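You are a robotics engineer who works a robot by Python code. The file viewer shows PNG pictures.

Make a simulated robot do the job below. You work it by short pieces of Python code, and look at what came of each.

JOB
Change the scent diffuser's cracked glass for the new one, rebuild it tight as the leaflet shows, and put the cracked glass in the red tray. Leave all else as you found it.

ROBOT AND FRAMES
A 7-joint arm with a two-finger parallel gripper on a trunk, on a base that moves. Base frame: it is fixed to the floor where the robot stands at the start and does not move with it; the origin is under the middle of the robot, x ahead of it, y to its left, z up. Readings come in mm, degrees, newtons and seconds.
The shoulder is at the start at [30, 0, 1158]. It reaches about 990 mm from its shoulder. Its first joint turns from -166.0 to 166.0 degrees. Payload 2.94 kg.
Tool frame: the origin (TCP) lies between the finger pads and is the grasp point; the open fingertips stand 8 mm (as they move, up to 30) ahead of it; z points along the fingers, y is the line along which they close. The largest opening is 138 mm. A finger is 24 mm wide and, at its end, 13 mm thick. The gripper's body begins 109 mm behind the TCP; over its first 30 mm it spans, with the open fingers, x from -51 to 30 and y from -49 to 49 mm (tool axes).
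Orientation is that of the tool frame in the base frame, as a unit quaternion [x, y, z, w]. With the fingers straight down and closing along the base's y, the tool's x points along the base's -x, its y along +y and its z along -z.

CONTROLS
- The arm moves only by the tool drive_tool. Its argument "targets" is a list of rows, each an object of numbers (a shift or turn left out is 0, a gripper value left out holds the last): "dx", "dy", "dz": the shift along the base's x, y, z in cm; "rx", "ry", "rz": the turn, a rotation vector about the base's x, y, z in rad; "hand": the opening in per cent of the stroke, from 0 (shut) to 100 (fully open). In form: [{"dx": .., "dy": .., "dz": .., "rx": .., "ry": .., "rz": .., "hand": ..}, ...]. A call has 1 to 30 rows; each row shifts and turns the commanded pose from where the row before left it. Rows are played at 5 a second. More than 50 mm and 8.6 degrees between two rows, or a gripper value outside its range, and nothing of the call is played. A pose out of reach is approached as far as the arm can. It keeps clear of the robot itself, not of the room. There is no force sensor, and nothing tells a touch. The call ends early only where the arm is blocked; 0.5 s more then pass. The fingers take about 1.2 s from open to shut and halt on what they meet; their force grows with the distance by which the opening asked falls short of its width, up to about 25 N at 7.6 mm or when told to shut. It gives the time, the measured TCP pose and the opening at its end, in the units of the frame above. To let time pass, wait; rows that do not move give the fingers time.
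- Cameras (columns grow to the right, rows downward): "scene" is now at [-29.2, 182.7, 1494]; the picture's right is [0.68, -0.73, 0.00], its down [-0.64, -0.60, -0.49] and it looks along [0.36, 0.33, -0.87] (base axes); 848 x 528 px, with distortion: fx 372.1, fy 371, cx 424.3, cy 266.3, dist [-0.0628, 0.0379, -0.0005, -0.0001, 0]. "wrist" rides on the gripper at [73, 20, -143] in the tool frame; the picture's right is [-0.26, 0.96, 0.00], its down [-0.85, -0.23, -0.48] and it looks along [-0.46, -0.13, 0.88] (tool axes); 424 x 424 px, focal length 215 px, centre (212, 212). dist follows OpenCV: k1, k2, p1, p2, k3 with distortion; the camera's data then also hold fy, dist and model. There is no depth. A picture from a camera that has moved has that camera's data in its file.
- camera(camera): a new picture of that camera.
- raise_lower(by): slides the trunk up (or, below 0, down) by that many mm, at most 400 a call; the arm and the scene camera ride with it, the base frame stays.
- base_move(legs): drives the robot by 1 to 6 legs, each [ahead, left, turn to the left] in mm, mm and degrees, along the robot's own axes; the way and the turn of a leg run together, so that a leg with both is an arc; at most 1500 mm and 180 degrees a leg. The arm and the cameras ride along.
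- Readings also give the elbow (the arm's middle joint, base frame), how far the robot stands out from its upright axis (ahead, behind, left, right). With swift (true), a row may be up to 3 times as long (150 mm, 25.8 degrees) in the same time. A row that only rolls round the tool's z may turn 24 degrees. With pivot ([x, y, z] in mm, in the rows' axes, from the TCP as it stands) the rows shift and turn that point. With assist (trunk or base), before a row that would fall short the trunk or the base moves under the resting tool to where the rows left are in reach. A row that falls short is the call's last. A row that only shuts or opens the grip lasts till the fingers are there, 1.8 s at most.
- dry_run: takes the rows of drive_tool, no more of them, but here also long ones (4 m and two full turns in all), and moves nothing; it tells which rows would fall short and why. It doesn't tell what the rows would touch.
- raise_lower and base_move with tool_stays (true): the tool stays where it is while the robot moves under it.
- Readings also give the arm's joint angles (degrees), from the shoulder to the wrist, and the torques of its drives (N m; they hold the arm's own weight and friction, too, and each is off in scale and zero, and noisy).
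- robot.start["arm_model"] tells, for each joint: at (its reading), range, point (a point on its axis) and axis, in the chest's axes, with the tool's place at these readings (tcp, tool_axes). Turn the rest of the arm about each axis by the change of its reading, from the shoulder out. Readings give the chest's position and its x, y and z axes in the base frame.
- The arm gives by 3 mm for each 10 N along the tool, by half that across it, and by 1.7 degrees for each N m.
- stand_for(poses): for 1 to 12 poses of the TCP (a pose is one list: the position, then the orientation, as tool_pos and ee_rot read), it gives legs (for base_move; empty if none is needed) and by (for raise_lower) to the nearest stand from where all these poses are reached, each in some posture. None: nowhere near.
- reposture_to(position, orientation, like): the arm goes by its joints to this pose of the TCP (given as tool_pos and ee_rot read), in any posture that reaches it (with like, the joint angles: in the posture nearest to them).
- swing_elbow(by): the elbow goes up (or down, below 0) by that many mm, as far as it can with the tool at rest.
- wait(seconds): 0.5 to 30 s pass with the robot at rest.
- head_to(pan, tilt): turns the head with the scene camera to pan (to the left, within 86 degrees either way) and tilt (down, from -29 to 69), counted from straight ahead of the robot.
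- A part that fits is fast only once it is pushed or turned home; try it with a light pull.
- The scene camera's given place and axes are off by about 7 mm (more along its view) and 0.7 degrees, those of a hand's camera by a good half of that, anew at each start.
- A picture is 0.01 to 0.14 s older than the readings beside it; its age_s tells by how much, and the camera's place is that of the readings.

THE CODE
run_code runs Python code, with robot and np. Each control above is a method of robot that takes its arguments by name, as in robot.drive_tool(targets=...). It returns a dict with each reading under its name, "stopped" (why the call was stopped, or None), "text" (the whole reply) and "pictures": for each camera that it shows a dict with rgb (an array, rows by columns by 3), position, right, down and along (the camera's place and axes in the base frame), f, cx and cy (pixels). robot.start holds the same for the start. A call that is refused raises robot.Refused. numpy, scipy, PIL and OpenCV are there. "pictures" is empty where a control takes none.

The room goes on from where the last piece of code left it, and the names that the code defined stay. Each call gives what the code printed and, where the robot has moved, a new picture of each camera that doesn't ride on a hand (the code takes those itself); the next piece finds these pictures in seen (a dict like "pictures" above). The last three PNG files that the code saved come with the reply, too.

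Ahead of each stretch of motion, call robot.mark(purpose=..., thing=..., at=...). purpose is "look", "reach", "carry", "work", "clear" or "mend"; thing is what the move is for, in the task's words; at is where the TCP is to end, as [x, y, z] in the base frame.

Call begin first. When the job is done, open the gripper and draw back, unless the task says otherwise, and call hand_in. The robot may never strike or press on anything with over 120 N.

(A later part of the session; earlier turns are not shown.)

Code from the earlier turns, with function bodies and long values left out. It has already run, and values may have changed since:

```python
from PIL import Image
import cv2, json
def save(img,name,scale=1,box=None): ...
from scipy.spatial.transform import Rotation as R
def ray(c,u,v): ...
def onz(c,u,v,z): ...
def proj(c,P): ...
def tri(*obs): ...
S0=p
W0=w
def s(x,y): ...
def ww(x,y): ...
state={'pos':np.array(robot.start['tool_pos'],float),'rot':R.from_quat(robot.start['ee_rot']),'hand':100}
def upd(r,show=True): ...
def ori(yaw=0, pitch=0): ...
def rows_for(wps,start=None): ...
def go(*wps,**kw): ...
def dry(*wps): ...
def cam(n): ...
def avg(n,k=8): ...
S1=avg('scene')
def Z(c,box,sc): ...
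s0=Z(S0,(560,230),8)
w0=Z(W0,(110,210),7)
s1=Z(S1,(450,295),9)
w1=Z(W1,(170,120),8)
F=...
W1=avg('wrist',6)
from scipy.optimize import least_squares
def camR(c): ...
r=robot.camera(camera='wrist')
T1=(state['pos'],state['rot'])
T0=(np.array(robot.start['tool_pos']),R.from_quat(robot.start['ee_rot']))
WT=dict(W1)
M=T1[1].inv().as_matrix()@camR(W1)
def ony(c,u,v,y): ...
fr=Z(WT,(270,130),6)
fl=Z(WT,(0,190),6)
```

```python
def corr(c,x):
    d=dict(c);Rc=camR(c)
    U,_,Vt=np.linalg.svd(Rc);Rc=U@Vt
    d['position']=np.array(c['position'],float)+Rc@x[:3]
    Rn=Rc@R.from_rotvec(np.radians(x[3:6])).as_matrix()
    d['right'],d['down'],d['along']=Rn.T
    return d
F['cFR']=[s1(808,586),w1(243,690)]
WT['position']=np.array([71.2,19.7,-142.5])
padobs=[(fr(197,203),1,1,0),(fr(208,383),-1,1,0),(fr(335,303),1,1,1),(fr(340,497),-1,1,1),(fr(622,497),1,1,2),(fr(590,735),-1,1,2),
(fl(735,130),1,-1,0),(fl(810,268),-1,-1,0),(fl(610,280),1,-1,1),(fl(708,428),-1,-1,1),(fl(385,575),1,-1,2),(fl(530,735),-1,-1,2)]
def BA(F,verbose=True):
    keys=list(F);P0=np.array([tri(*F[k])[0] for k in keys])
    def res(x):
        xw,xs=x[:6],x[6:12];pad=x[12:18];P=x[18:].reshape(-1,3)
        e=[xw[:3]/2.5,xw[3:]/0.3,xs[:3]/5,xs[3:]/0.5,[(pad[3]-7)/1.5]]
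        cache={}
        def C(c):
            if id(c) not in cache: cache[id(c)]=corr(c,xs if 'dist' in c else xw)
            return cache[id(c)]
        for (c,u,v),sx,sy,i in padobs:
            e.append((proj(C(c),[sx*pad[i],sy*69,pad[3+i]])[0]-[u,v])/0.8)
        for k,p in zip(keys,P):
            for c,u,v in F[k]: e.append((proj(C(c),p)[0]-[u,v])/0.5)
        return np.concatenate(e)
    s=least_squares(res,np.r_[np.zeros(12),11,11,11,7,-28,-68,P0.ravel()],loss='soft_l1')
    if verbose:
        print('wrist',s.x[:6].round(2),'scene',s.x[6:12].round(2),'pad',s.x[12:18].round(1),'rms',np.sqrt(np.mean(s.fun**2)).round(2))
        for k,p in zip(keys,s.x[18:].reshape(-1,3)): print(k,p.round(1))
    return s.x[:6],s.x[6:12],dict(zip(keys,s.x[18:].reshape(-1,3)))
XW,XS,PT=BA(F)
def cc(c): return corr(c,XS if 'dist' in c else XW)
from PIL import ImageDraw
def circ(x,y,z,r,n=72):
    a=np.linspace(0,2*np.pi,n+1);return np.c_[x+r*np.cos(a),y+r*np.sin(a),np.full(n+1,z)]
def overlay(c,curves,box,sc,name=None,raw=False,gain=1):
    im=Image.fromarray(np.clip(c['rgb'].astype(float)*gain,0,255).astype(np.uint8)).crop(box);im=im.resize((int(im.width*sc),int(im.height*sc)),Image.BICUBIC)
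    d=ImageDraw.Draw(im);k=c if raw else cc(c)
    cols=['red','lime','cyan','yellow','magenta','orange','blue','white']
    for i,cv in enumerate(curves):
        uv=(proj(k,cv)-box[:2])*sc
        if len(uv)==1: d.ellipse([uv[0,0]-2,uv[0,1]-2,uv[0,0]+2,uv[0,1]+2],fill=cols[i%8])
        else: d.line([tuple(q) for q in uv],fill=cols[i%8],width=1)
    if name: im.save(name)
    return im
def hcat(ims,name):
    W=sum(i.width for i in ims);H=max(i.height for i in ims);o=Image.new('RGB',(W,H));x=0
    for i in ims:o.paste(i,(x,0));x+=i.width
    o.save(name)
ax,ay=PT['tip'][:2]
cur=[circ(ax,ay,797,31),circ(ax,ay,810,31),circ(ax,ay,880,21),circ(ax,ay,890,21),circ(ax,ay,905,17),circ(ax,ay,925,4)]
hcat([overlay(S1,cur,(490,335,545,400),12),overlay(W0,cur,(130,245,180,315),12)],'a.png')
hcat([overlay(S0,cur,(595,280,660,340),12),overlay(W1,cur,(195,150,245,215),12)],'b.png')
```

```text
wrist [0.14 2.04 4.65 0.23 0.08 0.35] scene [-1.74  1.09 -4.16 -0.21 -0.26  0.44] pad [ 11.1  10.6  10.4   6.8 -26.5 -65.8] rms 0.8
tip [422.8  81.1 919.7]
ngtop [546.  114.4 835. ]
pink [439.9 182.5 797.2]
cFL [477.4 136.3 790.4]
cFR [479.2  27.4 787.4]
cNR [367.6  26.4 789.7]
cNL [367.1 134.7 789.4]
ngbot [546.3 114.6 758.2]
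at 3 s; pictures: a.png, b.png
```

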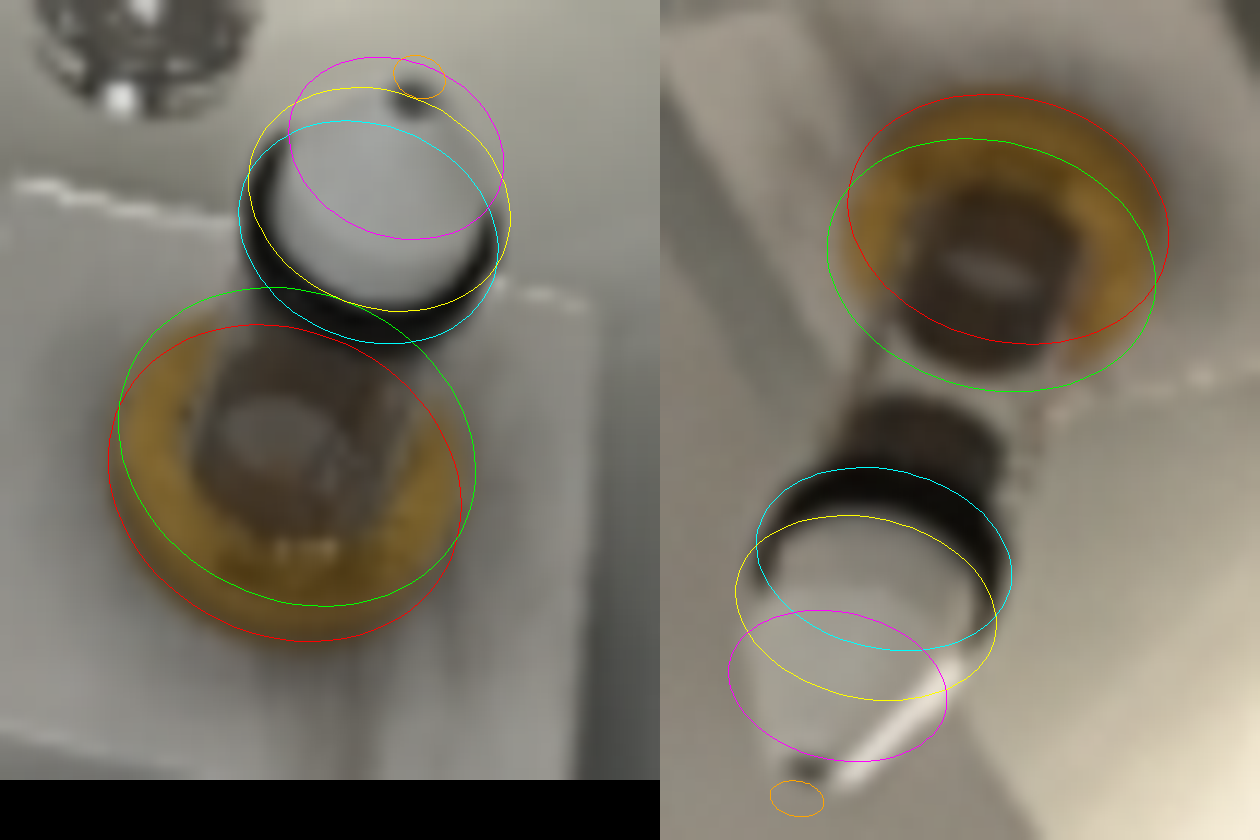

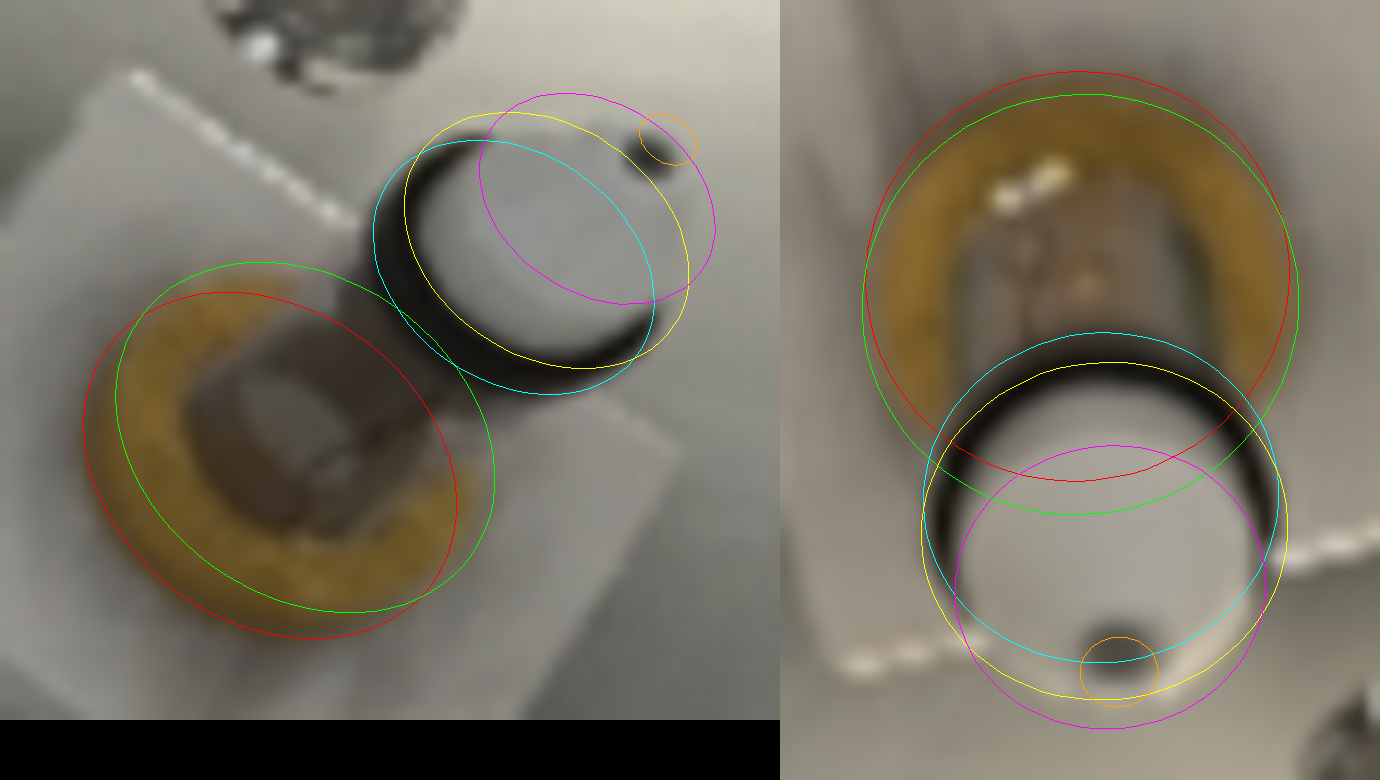

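```python
def topview(c,z,x0,x1,y0,y1,k=2,grid=50,name=None,gain=1):
    xs=np.arange(x1,x0,-1/k);ys=np.arange(y1,y0,-1/k)
    X,Y=np.meshgrid(xs,ys,indexing='ij')
    uv=proj(cc(c),np.c_[X.ravel(),Y.ravel(),np.full(X.size,z)]).reshape(*X.shape,2).astype(np.float32)-0.5
    o=cv2.remap(c['rgb'],uv[...,0],uv[...,1],cv2.INTER_CUBIC)
    im=Image.fromarray(np.clip(o.astype(float)*gain,0,255).astype(np.uint8));d=ImageDraw.Draw(im)
    if grid:
        for x in range(int(np.ceil(x0/grid))*grid,int(x1)+1,grid):
            d.line([(0,(x1-x)*k),(im.width,(x1-x)*k)],fill=(0,255,255));d.text((2,(x1-x)*k+1),str(x),fill=(255,255,0))
        for y in range(int(np.ceil(y0/grid))*grid,int(y1)+1,grid):
            d.line([((y1-y)*k,0),((y1-y)*k,im.height)],fill=(0,255,255));d.text(((y1-y)*k+2,2),str(y),fill=(255,0,0))
    if name: im.save(name)
    return im
topview(S1,750,270,800,-60,660,2,name='a.png')
g=S1['rgb'][165:310,282:462].astype(np.float32)
from scipy.signal import fftconvolve
up=cv2.resize(g,None,fx=8,fy=8,interpolation=cv2.INTER_LANCZOS4)
est=up.copy()
for i in range(25):
    est*=cv2.GaussianBlur(up/np.maximum(cv2.GaussianBlur(est,(0,0),5),1),(0,0),5)
Image.fromarray(np.clip(est*1.25,0,255).astype(np.uint8)).save('b.png')
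```

```text
at 3 s; pictures: a.png, b.png
```

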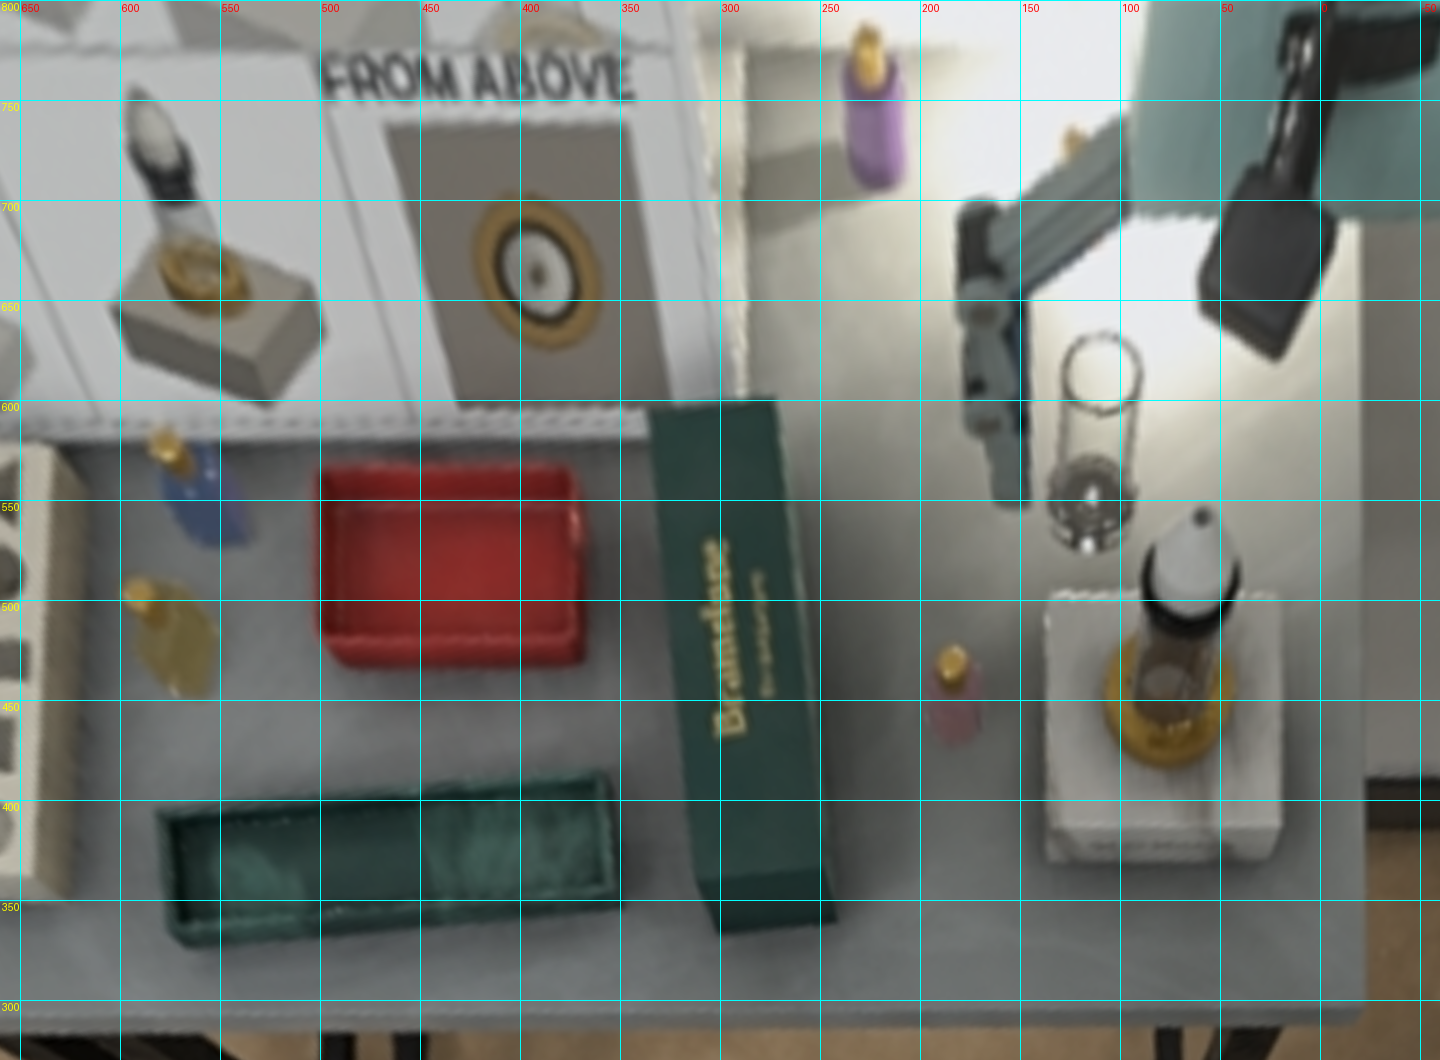

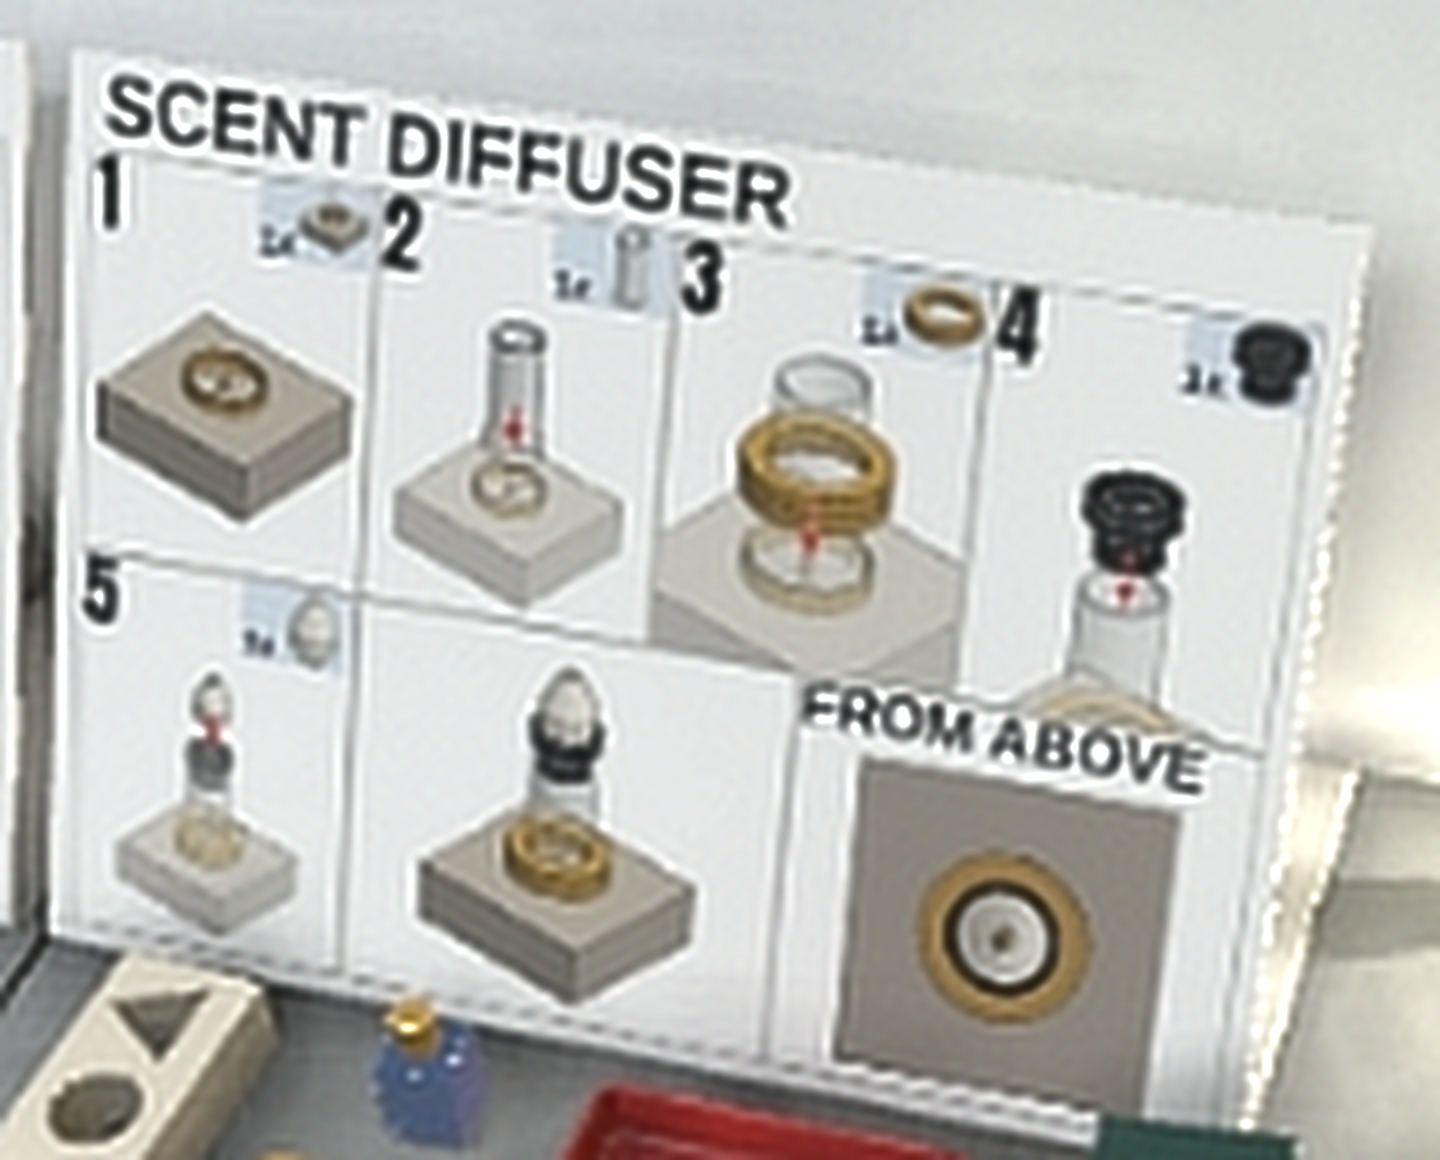

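```python
robot.mark(purpose='reach',thing="diffuser's black stopper with its nozzle",at=[423,81,904])
r=go(dict(p=[422.8,81.1,965],r=ori(-90),h=48))
W2=avg('wrist',4);T2=(state['pos'],state['rot']);S2=avg('scene',4)
print(T2[1].inv().apply(W2['position']-T2[0]).round(2))
cur=[circ(ax,ay,791,30),circ(ax,ay,805,30),circ(ax,ay,875,20.5),circ(ax,ay,885,20.5),circ(ax,ay,919.7,3)]+[[PT[k]] for k in PT]
overlay(W2,cur,(0,0,424,424),2.5,'w.png')
overlay(W2,cur,(130,90,290,250),7,'w2.png')
```

```text
t 6.2 pos [420.8, 81.8, 964.2] x [ 0.003  1.    -0.004] z [ 0.004 -0.004 -1.   ] gap 66.0 stopped None
   q [-15.7, 19.5, -4.2, 121.6, 1.8, 38.8, 100.5] tau [-0.21, -12.57, -0.37, -5.09, 0.09, -0.16, -0.08]
   err [-2.   0.7 -0.8] [-0.2 -0.2 -0.2]
[  73.26   19.79 -141.33]
at 6 s; pictures: scene, w.png, w2.png
```

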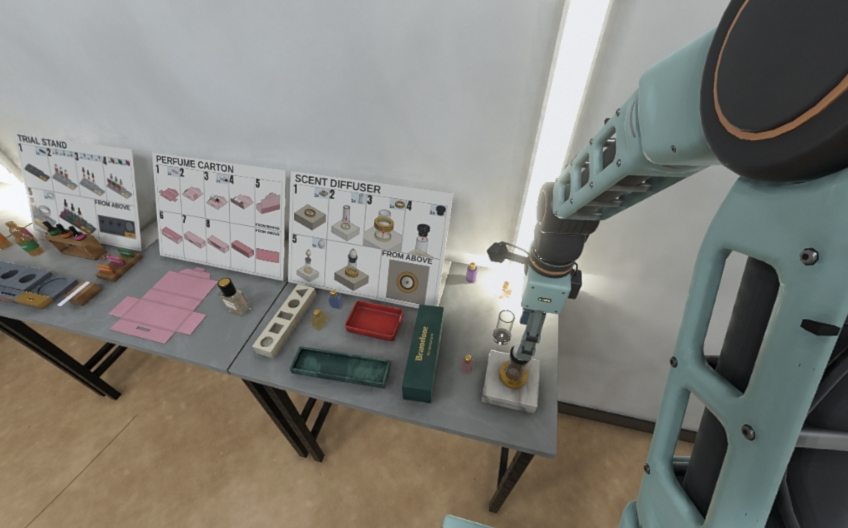

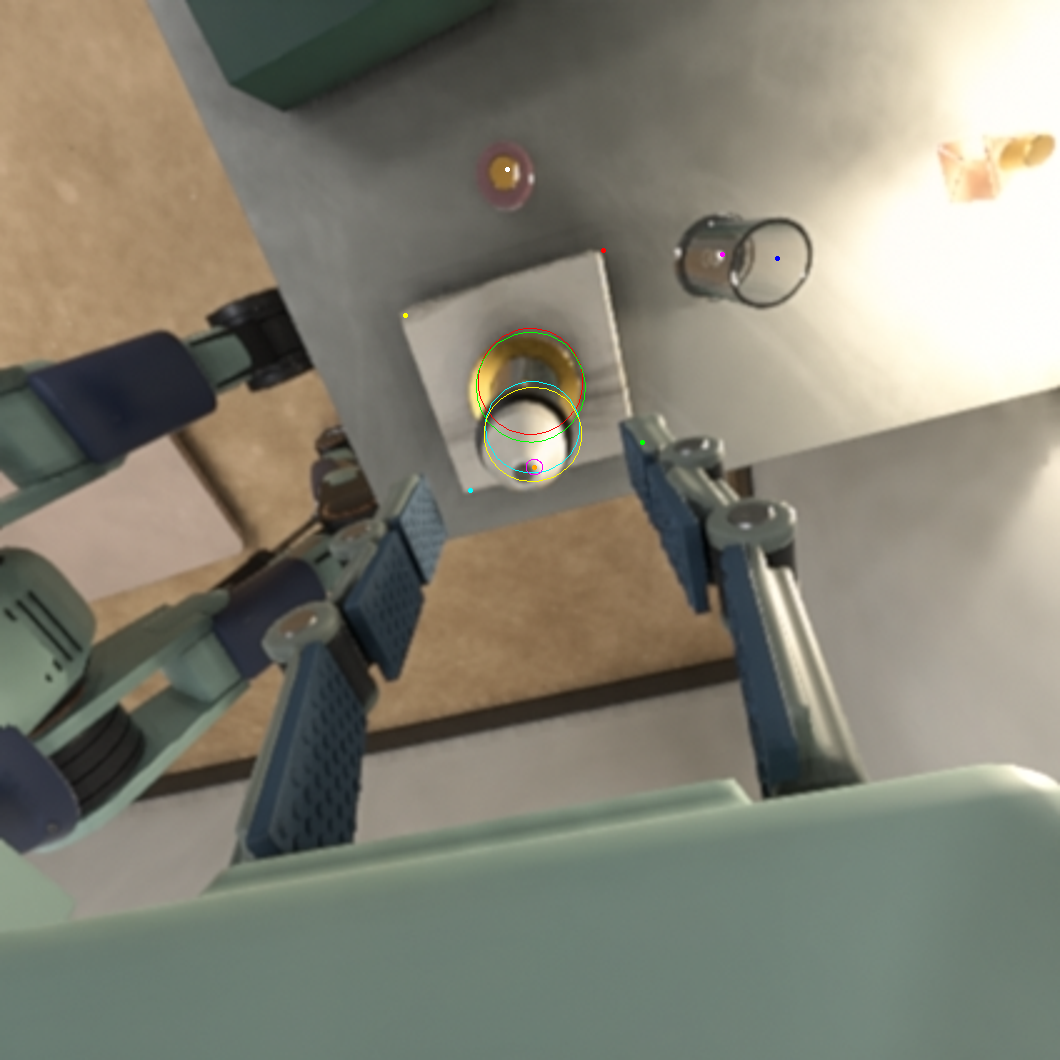

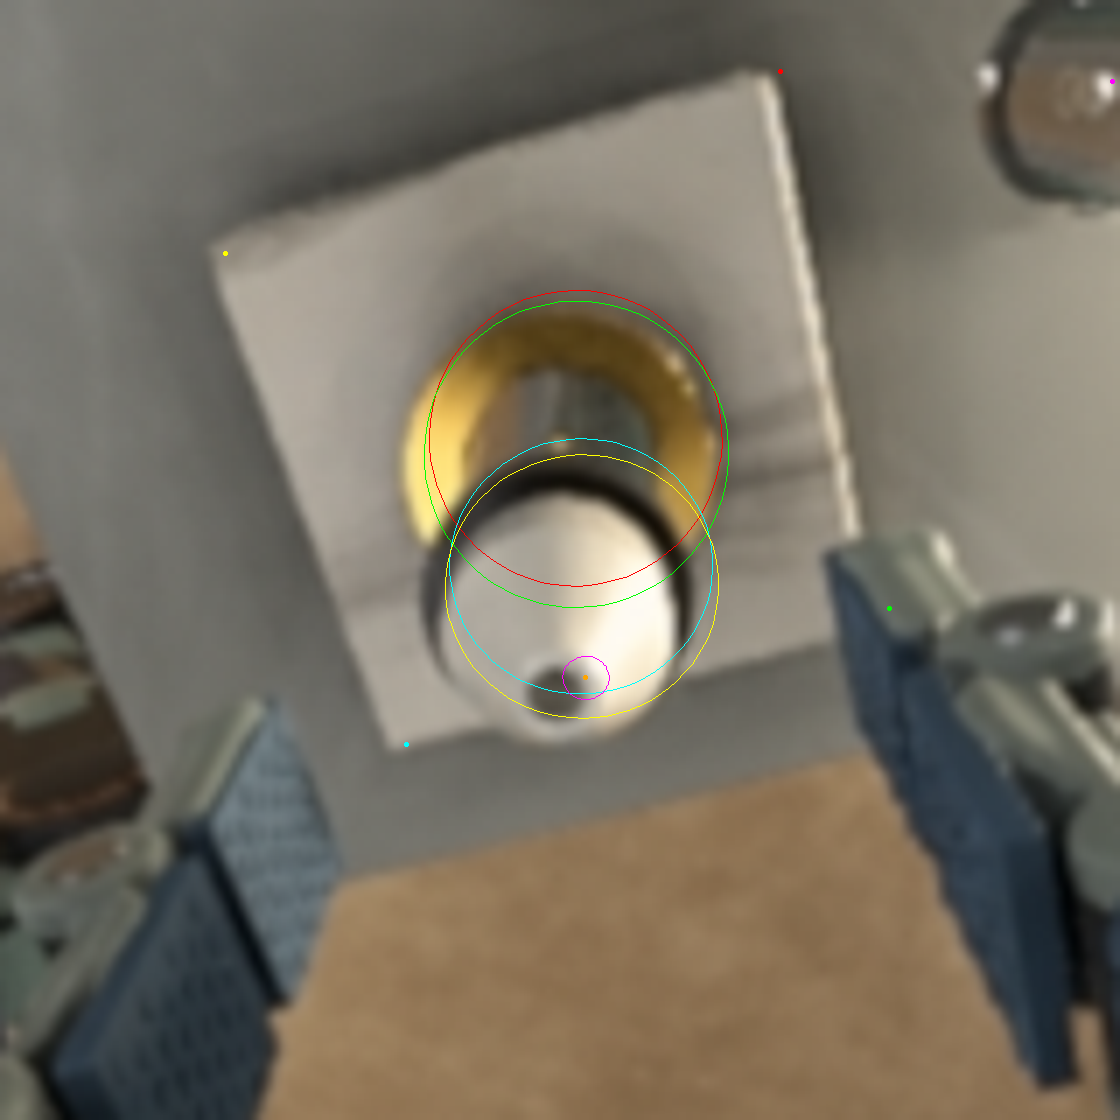

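```python
print(state['last']['text'])
print((T2[1].inv().as_matrix()@camR(W2)).T.round(4).tolist())
save(W2['rgb'],'a.png',8,(180,45,335,135))
save(W2['rgb'],'b.png',8,(130,150,300,280))
save(S2['rgb'],'c.png',9,(480,270,570,415))
```

```text
t: 6.2
tool_pos: [420.8, 81.8, 964.2]
ee_rot: [0.708, 0.706, 0.0, 0.003]
finger_gap: 66.0
joint angles: [-15.7, 19.5, -4.2, 121.6, 1.8, 38.8, 100.5]
joint torques: [-0.21, -12.57, -0.37, -5.09, 0.09, -0.16, -0.08]
elbow: [175.3, 37.1, 1489.4]
joints allow a turn about the tool's z of: [130.0, -330.0]
trunk travel left (down, up): [-378.0, 76.0]
robot x, y, heading: [3.1, 2.8, -0.1]
stands out: [477.0, 283.0, 283.0, 283.0]
chest position: [0.8, 0.4, 1158.3]
chest axes: [[1.0, 0.0, 0.0], [0.0, 1.0, 0.0], [0.0, 0.0, 1.0]]
head pan, tilt: [15.1, 45.0]
[[-0.263, 0.9648, 0.0002], [-0.8488, -0.2313, -0.4754], [-0.4586, -0.1252, 0.8797]]
at 6 s; pictures: a.png, b.png, c.png
```

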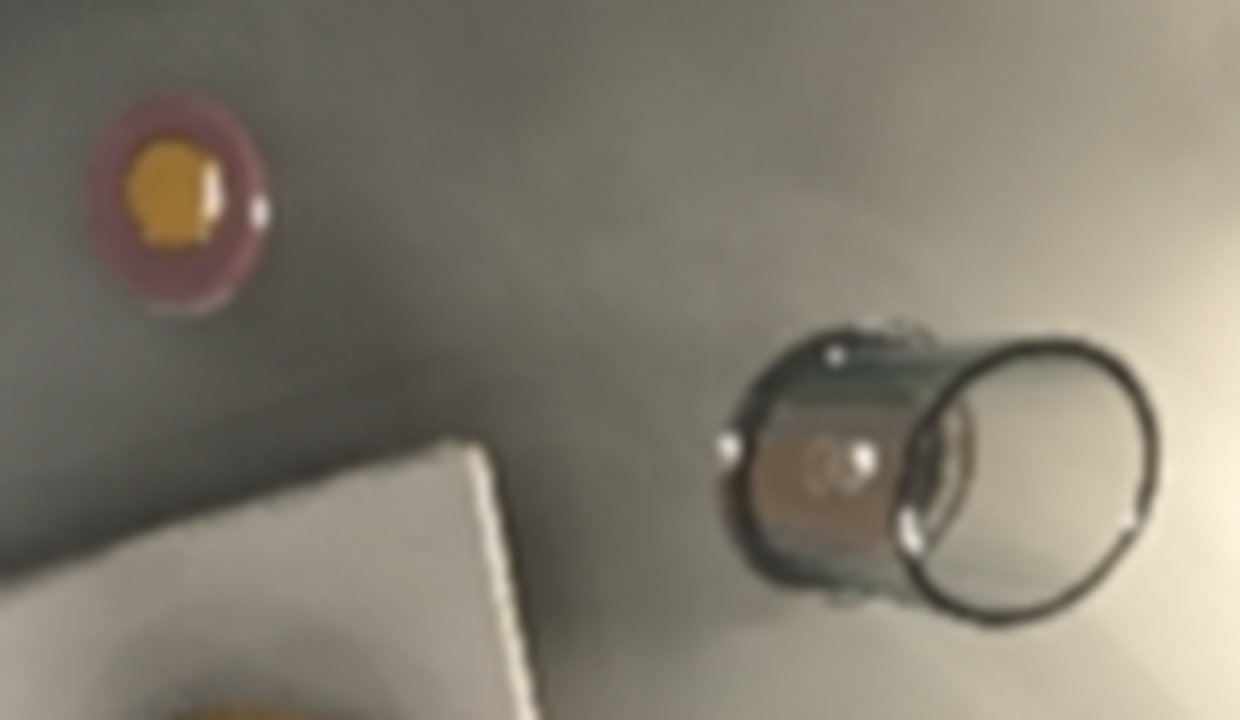

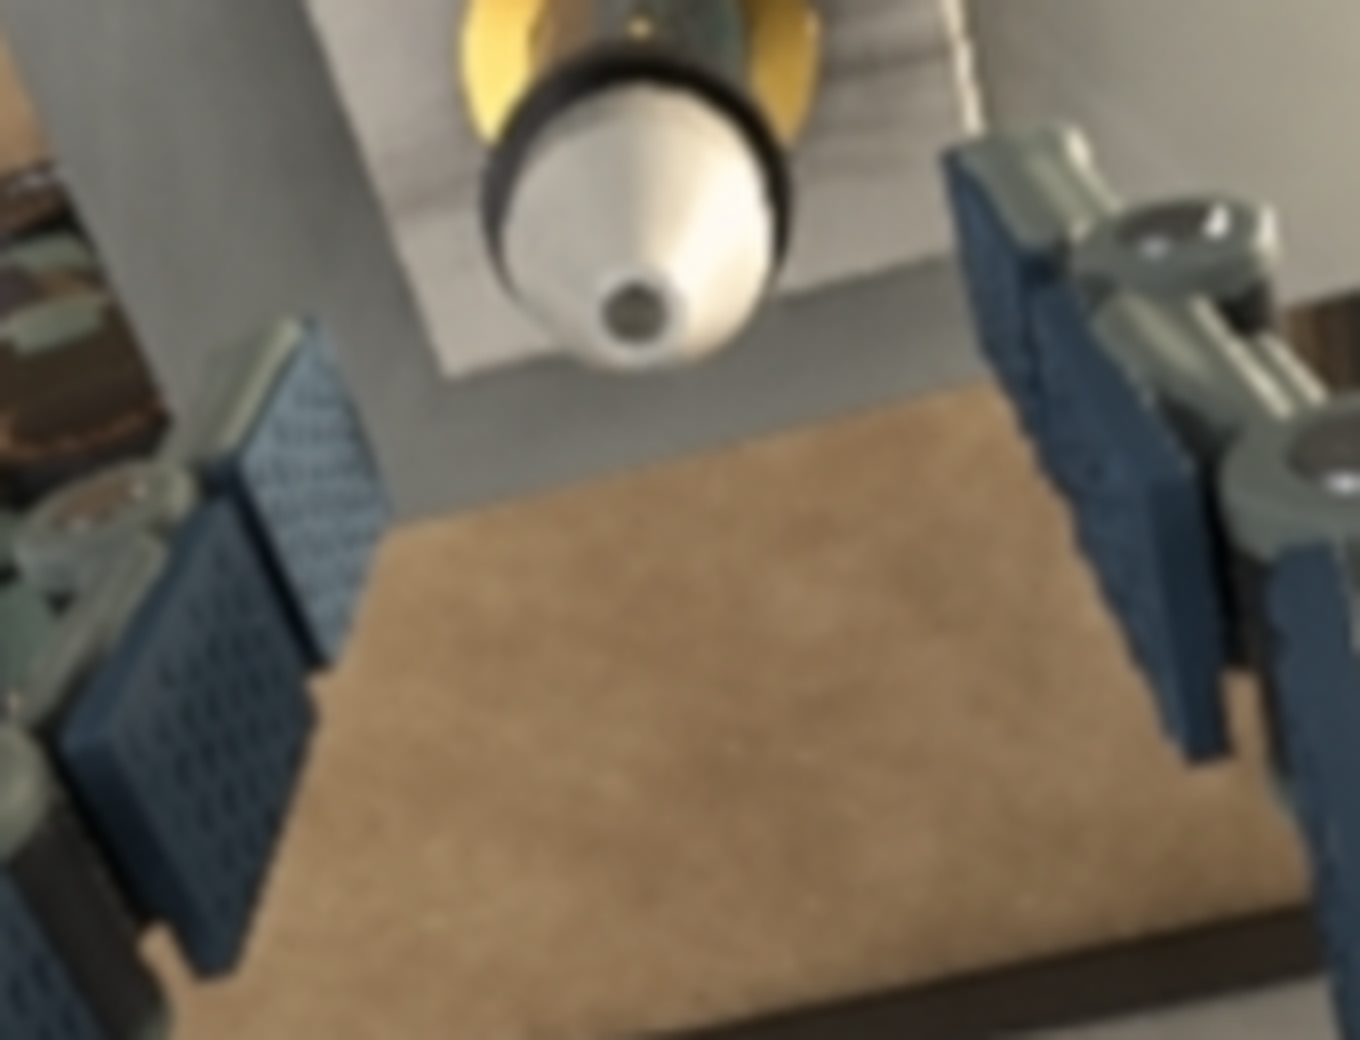

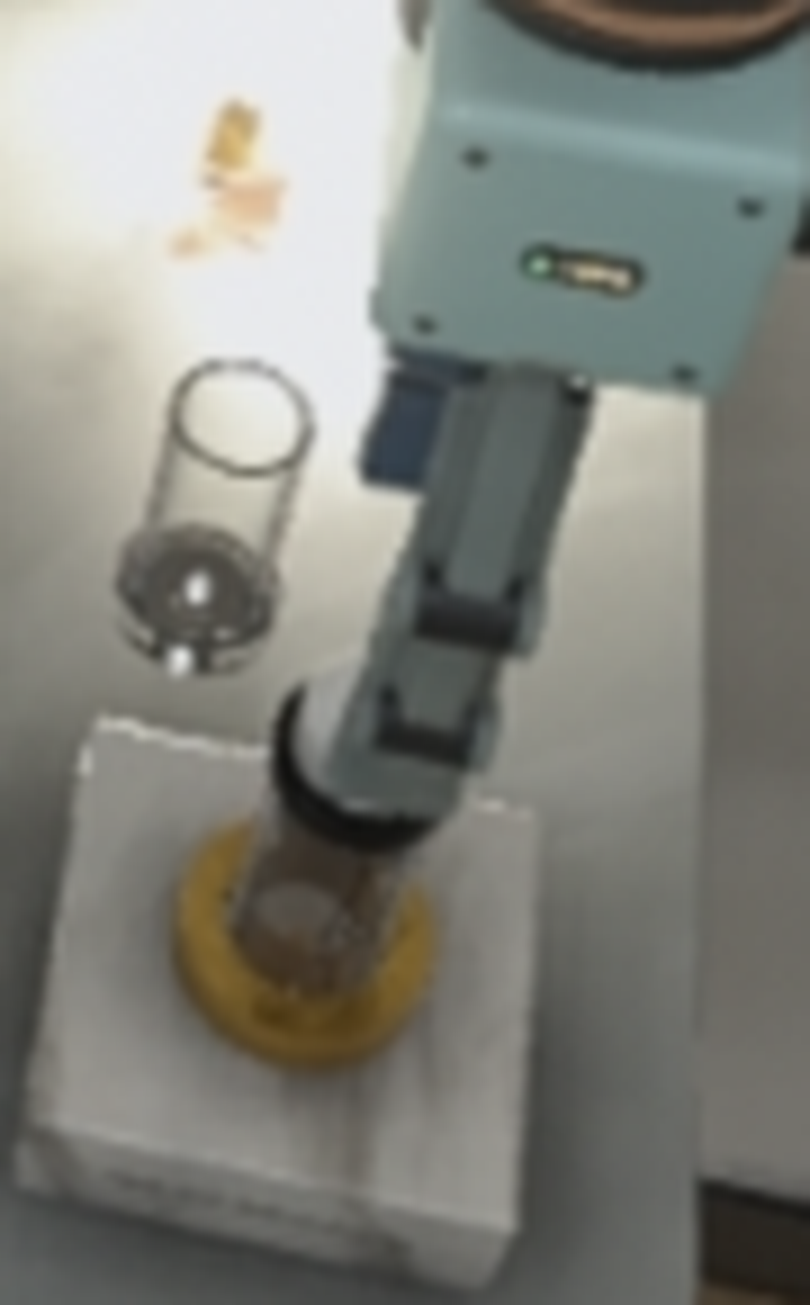

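```python
w2a=Z(W2,(180,45),8);w2b=Z(W2,(130,150),8);w2c=Z(W2,(130,90),7)
F['tip'].append(w2b(636,313));F['ngtop'].append(w2a(1027,481));F['pink'].append(w2a(174,192))
F['cNR'].append(w2b(447,381));F['cNL'].append(w2c(208,243));F['cFL'].append(w2a(483,437))
F.pop('ngbot',None)
WT['position']=np.array([72.2,19.8,-142.3]);M=np.array([[-0.263, 0.9648, 0.0002], [-0.8488, -0.2313, -0.4754], [-0.4586, -0.1252, 0.8797]]);WT['right'],WT['down'],WT['along']=M
f2=Z(WT,(130,150),8)
pad2=[(f2(940,152),1,1,0),(f2(985,360),-1,1,0),(f2(312,318),1,-1,0),(f2(392,520),-1,-1,0),(f2(238,468),1,-1,1),(f2(335,662),-1,-1,1),(f2(1147,490),1,1,2),(f2(1185,765),-1,1,2),(f2(108,752),1,-1,2),(f2(232,972),-1,-1,2)]
def BA(F,verbose=True,pn=0.6,rn=0.1):
    keys=list(F);P0=np.array([tri(*F[k])[0] for k in keys])
    views=[]
    for k in keys:
        for c,u,v in F[k]:
            if not any(c['position'] is q['position'] for q in views): views.append(c)
    nv=len(views)
    def vi(c): return [i for i,q in enumerate(views) if c['position'] is q['position']][0]
    obs=[[(j,u,v) for j,k in enumerate(keys) for c,u,v in F[k] if vi(c)==i] for i in range(nv)]
    def res(x):
        xw,xs=x[:6],x[6:12];pad=x[12:19];dv=x[19:19+6*nv].reshape(-1,6);P=x[19+6*nv:].reshape(-1,3)
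        e=[xw[:3]/2.5,xw[3:]/0.3,xs[:3]/5,xs[3:]/0.5,[(pad[3]-7)/1.5],(dv[:,:3]/pn).ravel(),(dv[:,3:]/rn).ravel()]
        k=corr(WT,xw)
        e.append((proj(k,[[sx*pad[i],sy*69,pad[3+i]] for _,sx,sy,i in padobs])-[o[0][1:] for o in padobs]).ravel()/0.8)
        e.append((proj(k,[[sx*pad[i],sy*33,pad[3+i]+pad[6]] for _,sx,sy,i in pad2])-[o[0][1:] for o in pad2]).ravel()/0.8)
        for i,c in enumerate(views):
            k=corr(c,(xs if 'dist' in c else xw)+dv[i]);o=np.array(obs[i])
            e.append((proj(k,P[o[:,0].astype(int)])-o[:,1:]).ravel()/0.4)
        return np.concatenate(e)
    s=least_squares(res,np.r_[np.zeros(12),11,11,11,7,-28,-68,20,np.zeros(6*nv),P0.ravel()],loss='soft_l1')
    dv=s.x[19:19+6*nv].reshape(-1,6);P=s.x[19+6*nv:].reshape(-1,3)
    if verbose:
        print('wrist',s.x[:6].round(2),'scene',s.x[6:12].round(2),'pad',s.x[12:19].round(1),'rms',np.sqrt(np.mean(s.fun**2)).round(2))
        print(dv.round(2))
        for k,p in zip(keys,P): print(k,p.round(1))
    for c,d in zip(views,dv): DV[id(c['position'])]=d
    return s.x[:6],s.x[6:12],dict(zip(keys,P))
DV={}
def cc(c): return corr(c,(XS if 'dist' in c else XW)+DV.get(id(c['position']),0))
XW,XS,PT=BA(F)
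k=cc(WT);print(k['position'])
for o,sx,sy,i in pad2: print(ony(k,*o[1:],33*sy).round(1))
Pw=T2[1].inv().apply(PT['tip']-T2[0]);print('tip in tool (reading)',Pw)
o,d=ray(k,*w2b(636,313)[1:]);print('tip by ray in tool',o+d*(Pw[2]-o[2])/d[2])
ax,ay=PT['tip'][:2]
cur=[circ(ax,ay,792,30),circ(ax,ay,806,30),circ(ax,ay,875,20.5),circ(ax,ay,885,20.5),circ(ax,ay,PT['tip'][2],3)]
hcat([overlay(S1,cur,(490,335,545,400),12),overlay(W0,cur,(130,245,180,315),12)],'a.png')
hcat([overlay(W2,cur,(180,125,245,205),11),overlay(W1,cur,(195,150,245,215),12)],'b.png')
```

```text
wrist [ 0.74  3.47  5.24  0.31 -0.09  0.55] scene [-0.53  0.98 -1.22 -0.15 -0.16  0.63] pad [ 11.5  10.6  10.4   6.7 -26.2 -65.6  18.9] rms 1.04
[[ 0.07 -0.05 -0.03  0.01  0.02 -0.03]
 [-0.25  0.37 -0.29 -0.17 -0.07  0.02]
 [-0.08  0.06  0.02 -0.02 -0.02  0.04]
 [-0.08 -0.92 -0.03  0.08 -0.03  0.01]
 [ 0.35 -0.37  0.02  0.01  0.06 -0.04]]
tip [419.6  81.2 924.9]
ngtop [541.2 113.3 841.2]
pink [438.7 180.8 801.2]
cFL [476.1 135.8 794.2]
cFR [474.5  28.4 795.4]
cNR [365.5  27.4 795.9]
cNL [365.9 134.8 794.7]
[  66.6580822    19.05472338 -139.33395607]
[10.8 33.  26.6]
[-11.7  33.   24.9]
[ 11.4 -33.   26.1]
[-13.  -33.   25.5]
[ 12. -33.  -9.]
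[-10.1 -33.   -6.7]
[ 17.7  33.  -57.5]
[ -3.5  33.  -54.8]
[ 11.8 -33.  -49. ]
[ -8.6 -33.  -48.2]
tip in tool (reading) [-0.44593068 -1.32706629 39.34141248]
tip by ray in tool [-2.31127417 -2.19657304 39.34141248]
at 6 s; pictures: a.png, b.png
```

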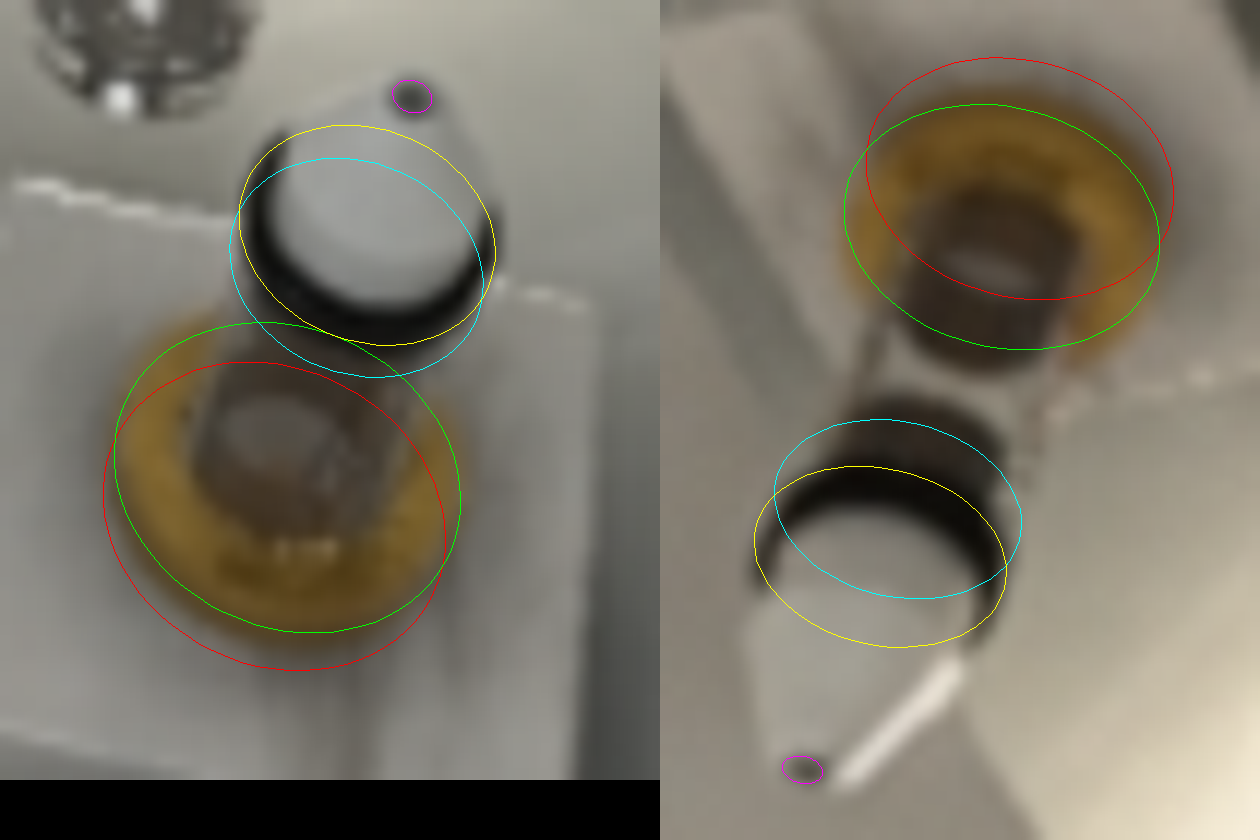

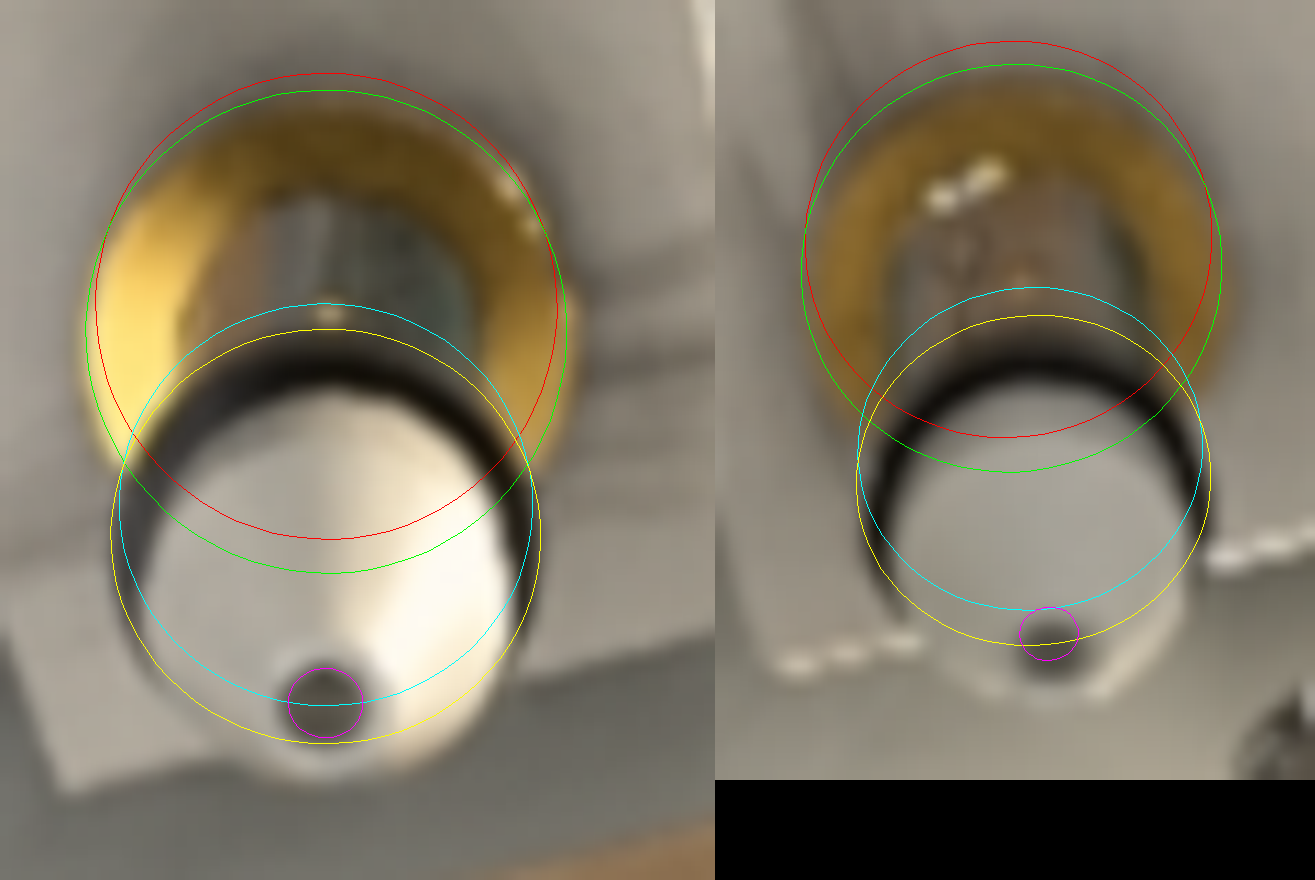

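```python
# from here on the commanded pose is tracked, since it persists between calls
CMD={'p':np.array([420.4,82.8,963.0]),'r':ori(-90),'h':48}
LOG=[]
def go(*wps,show=True,**kw):
    rows,end=rows_for(wps,(CMD['p'],CMD['r'],CMD['h']))
    assert len(rows)<=30,len(rows)
    r=robot.drive_tool(targets=rows,**kw);CMD['p'],CMD['r'],CMD['h']=end
    upd(r,show);e=(state['pos']-end[0]).round(1);er=np.degrees((state['rot']*end[1].inv()).as_rotvec()).round(1)
    LOG.append((end[0],e,er))
    if show: print('   cmd',end[0].round(1),'err',e,er)
    return r
def dry(*wps):
    rows,end=rows_for(wps,(CMD['p'],CMD['r'],CMD['h']))
    print(robot.dry_run(targets=rows)['text'])
def snap(n='wrist',k=4):
    c=avg(n,k);c['T']=(state['pos'].copy(),state['rot']);c['cmd']=(CMD['p'].copy(),CMD['r']);c['gap']=state['last']['finger_gap']
    if n=='wrist': print('cam in tool',c['T'][1].inv().apply(c['position']-c['T'][0]).round(1),'in cmd',CMD['r'].inv().apply(c['position']-CMD['p']).round(1))
    return c
r=go(dict(p=[418.4,80.8,907],h=42,v=25))
W3=snap();S3=snap('scene')
cur=[circ(ax,ay,797,30),circ(ax,ay,811,30),circ(ax,ay,884,20.5),circ(ax,ay,892,20.5),circ(ax,ay,PT['tip'][2],3)]
overlay(W3,cur,(130,120,300,310),6,'w.png')
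save(W3['rgb'],'w2.png',2.5)
save(S3['rgb'],'c.png',9,(480,290,570,415))
```

```text
t 7.3 pos [420.7, 81.8, 906.9] x [ 0.001  1.    -0.006] z [-0.    -0.006 -1.   ] gap 58.1 stopped None
   q [-15.3, 26.8, -3.8, 123.1, 2.9, 30.1, 99.5] tau [0.23, -13.57, -0.25, -3.8, 0.09, -0.16, -0.11]
   cmd [418.4  80.8 907. ] err [ 2.3  1.  -0.1] [-0.3 -0.  -0.1]
cam in tool [  73.6   19.2 -141.7] in cmd [  75.4   21.6 -141.2]
at 7 s; pictures: scene, w.png, w2.png, c.png
```

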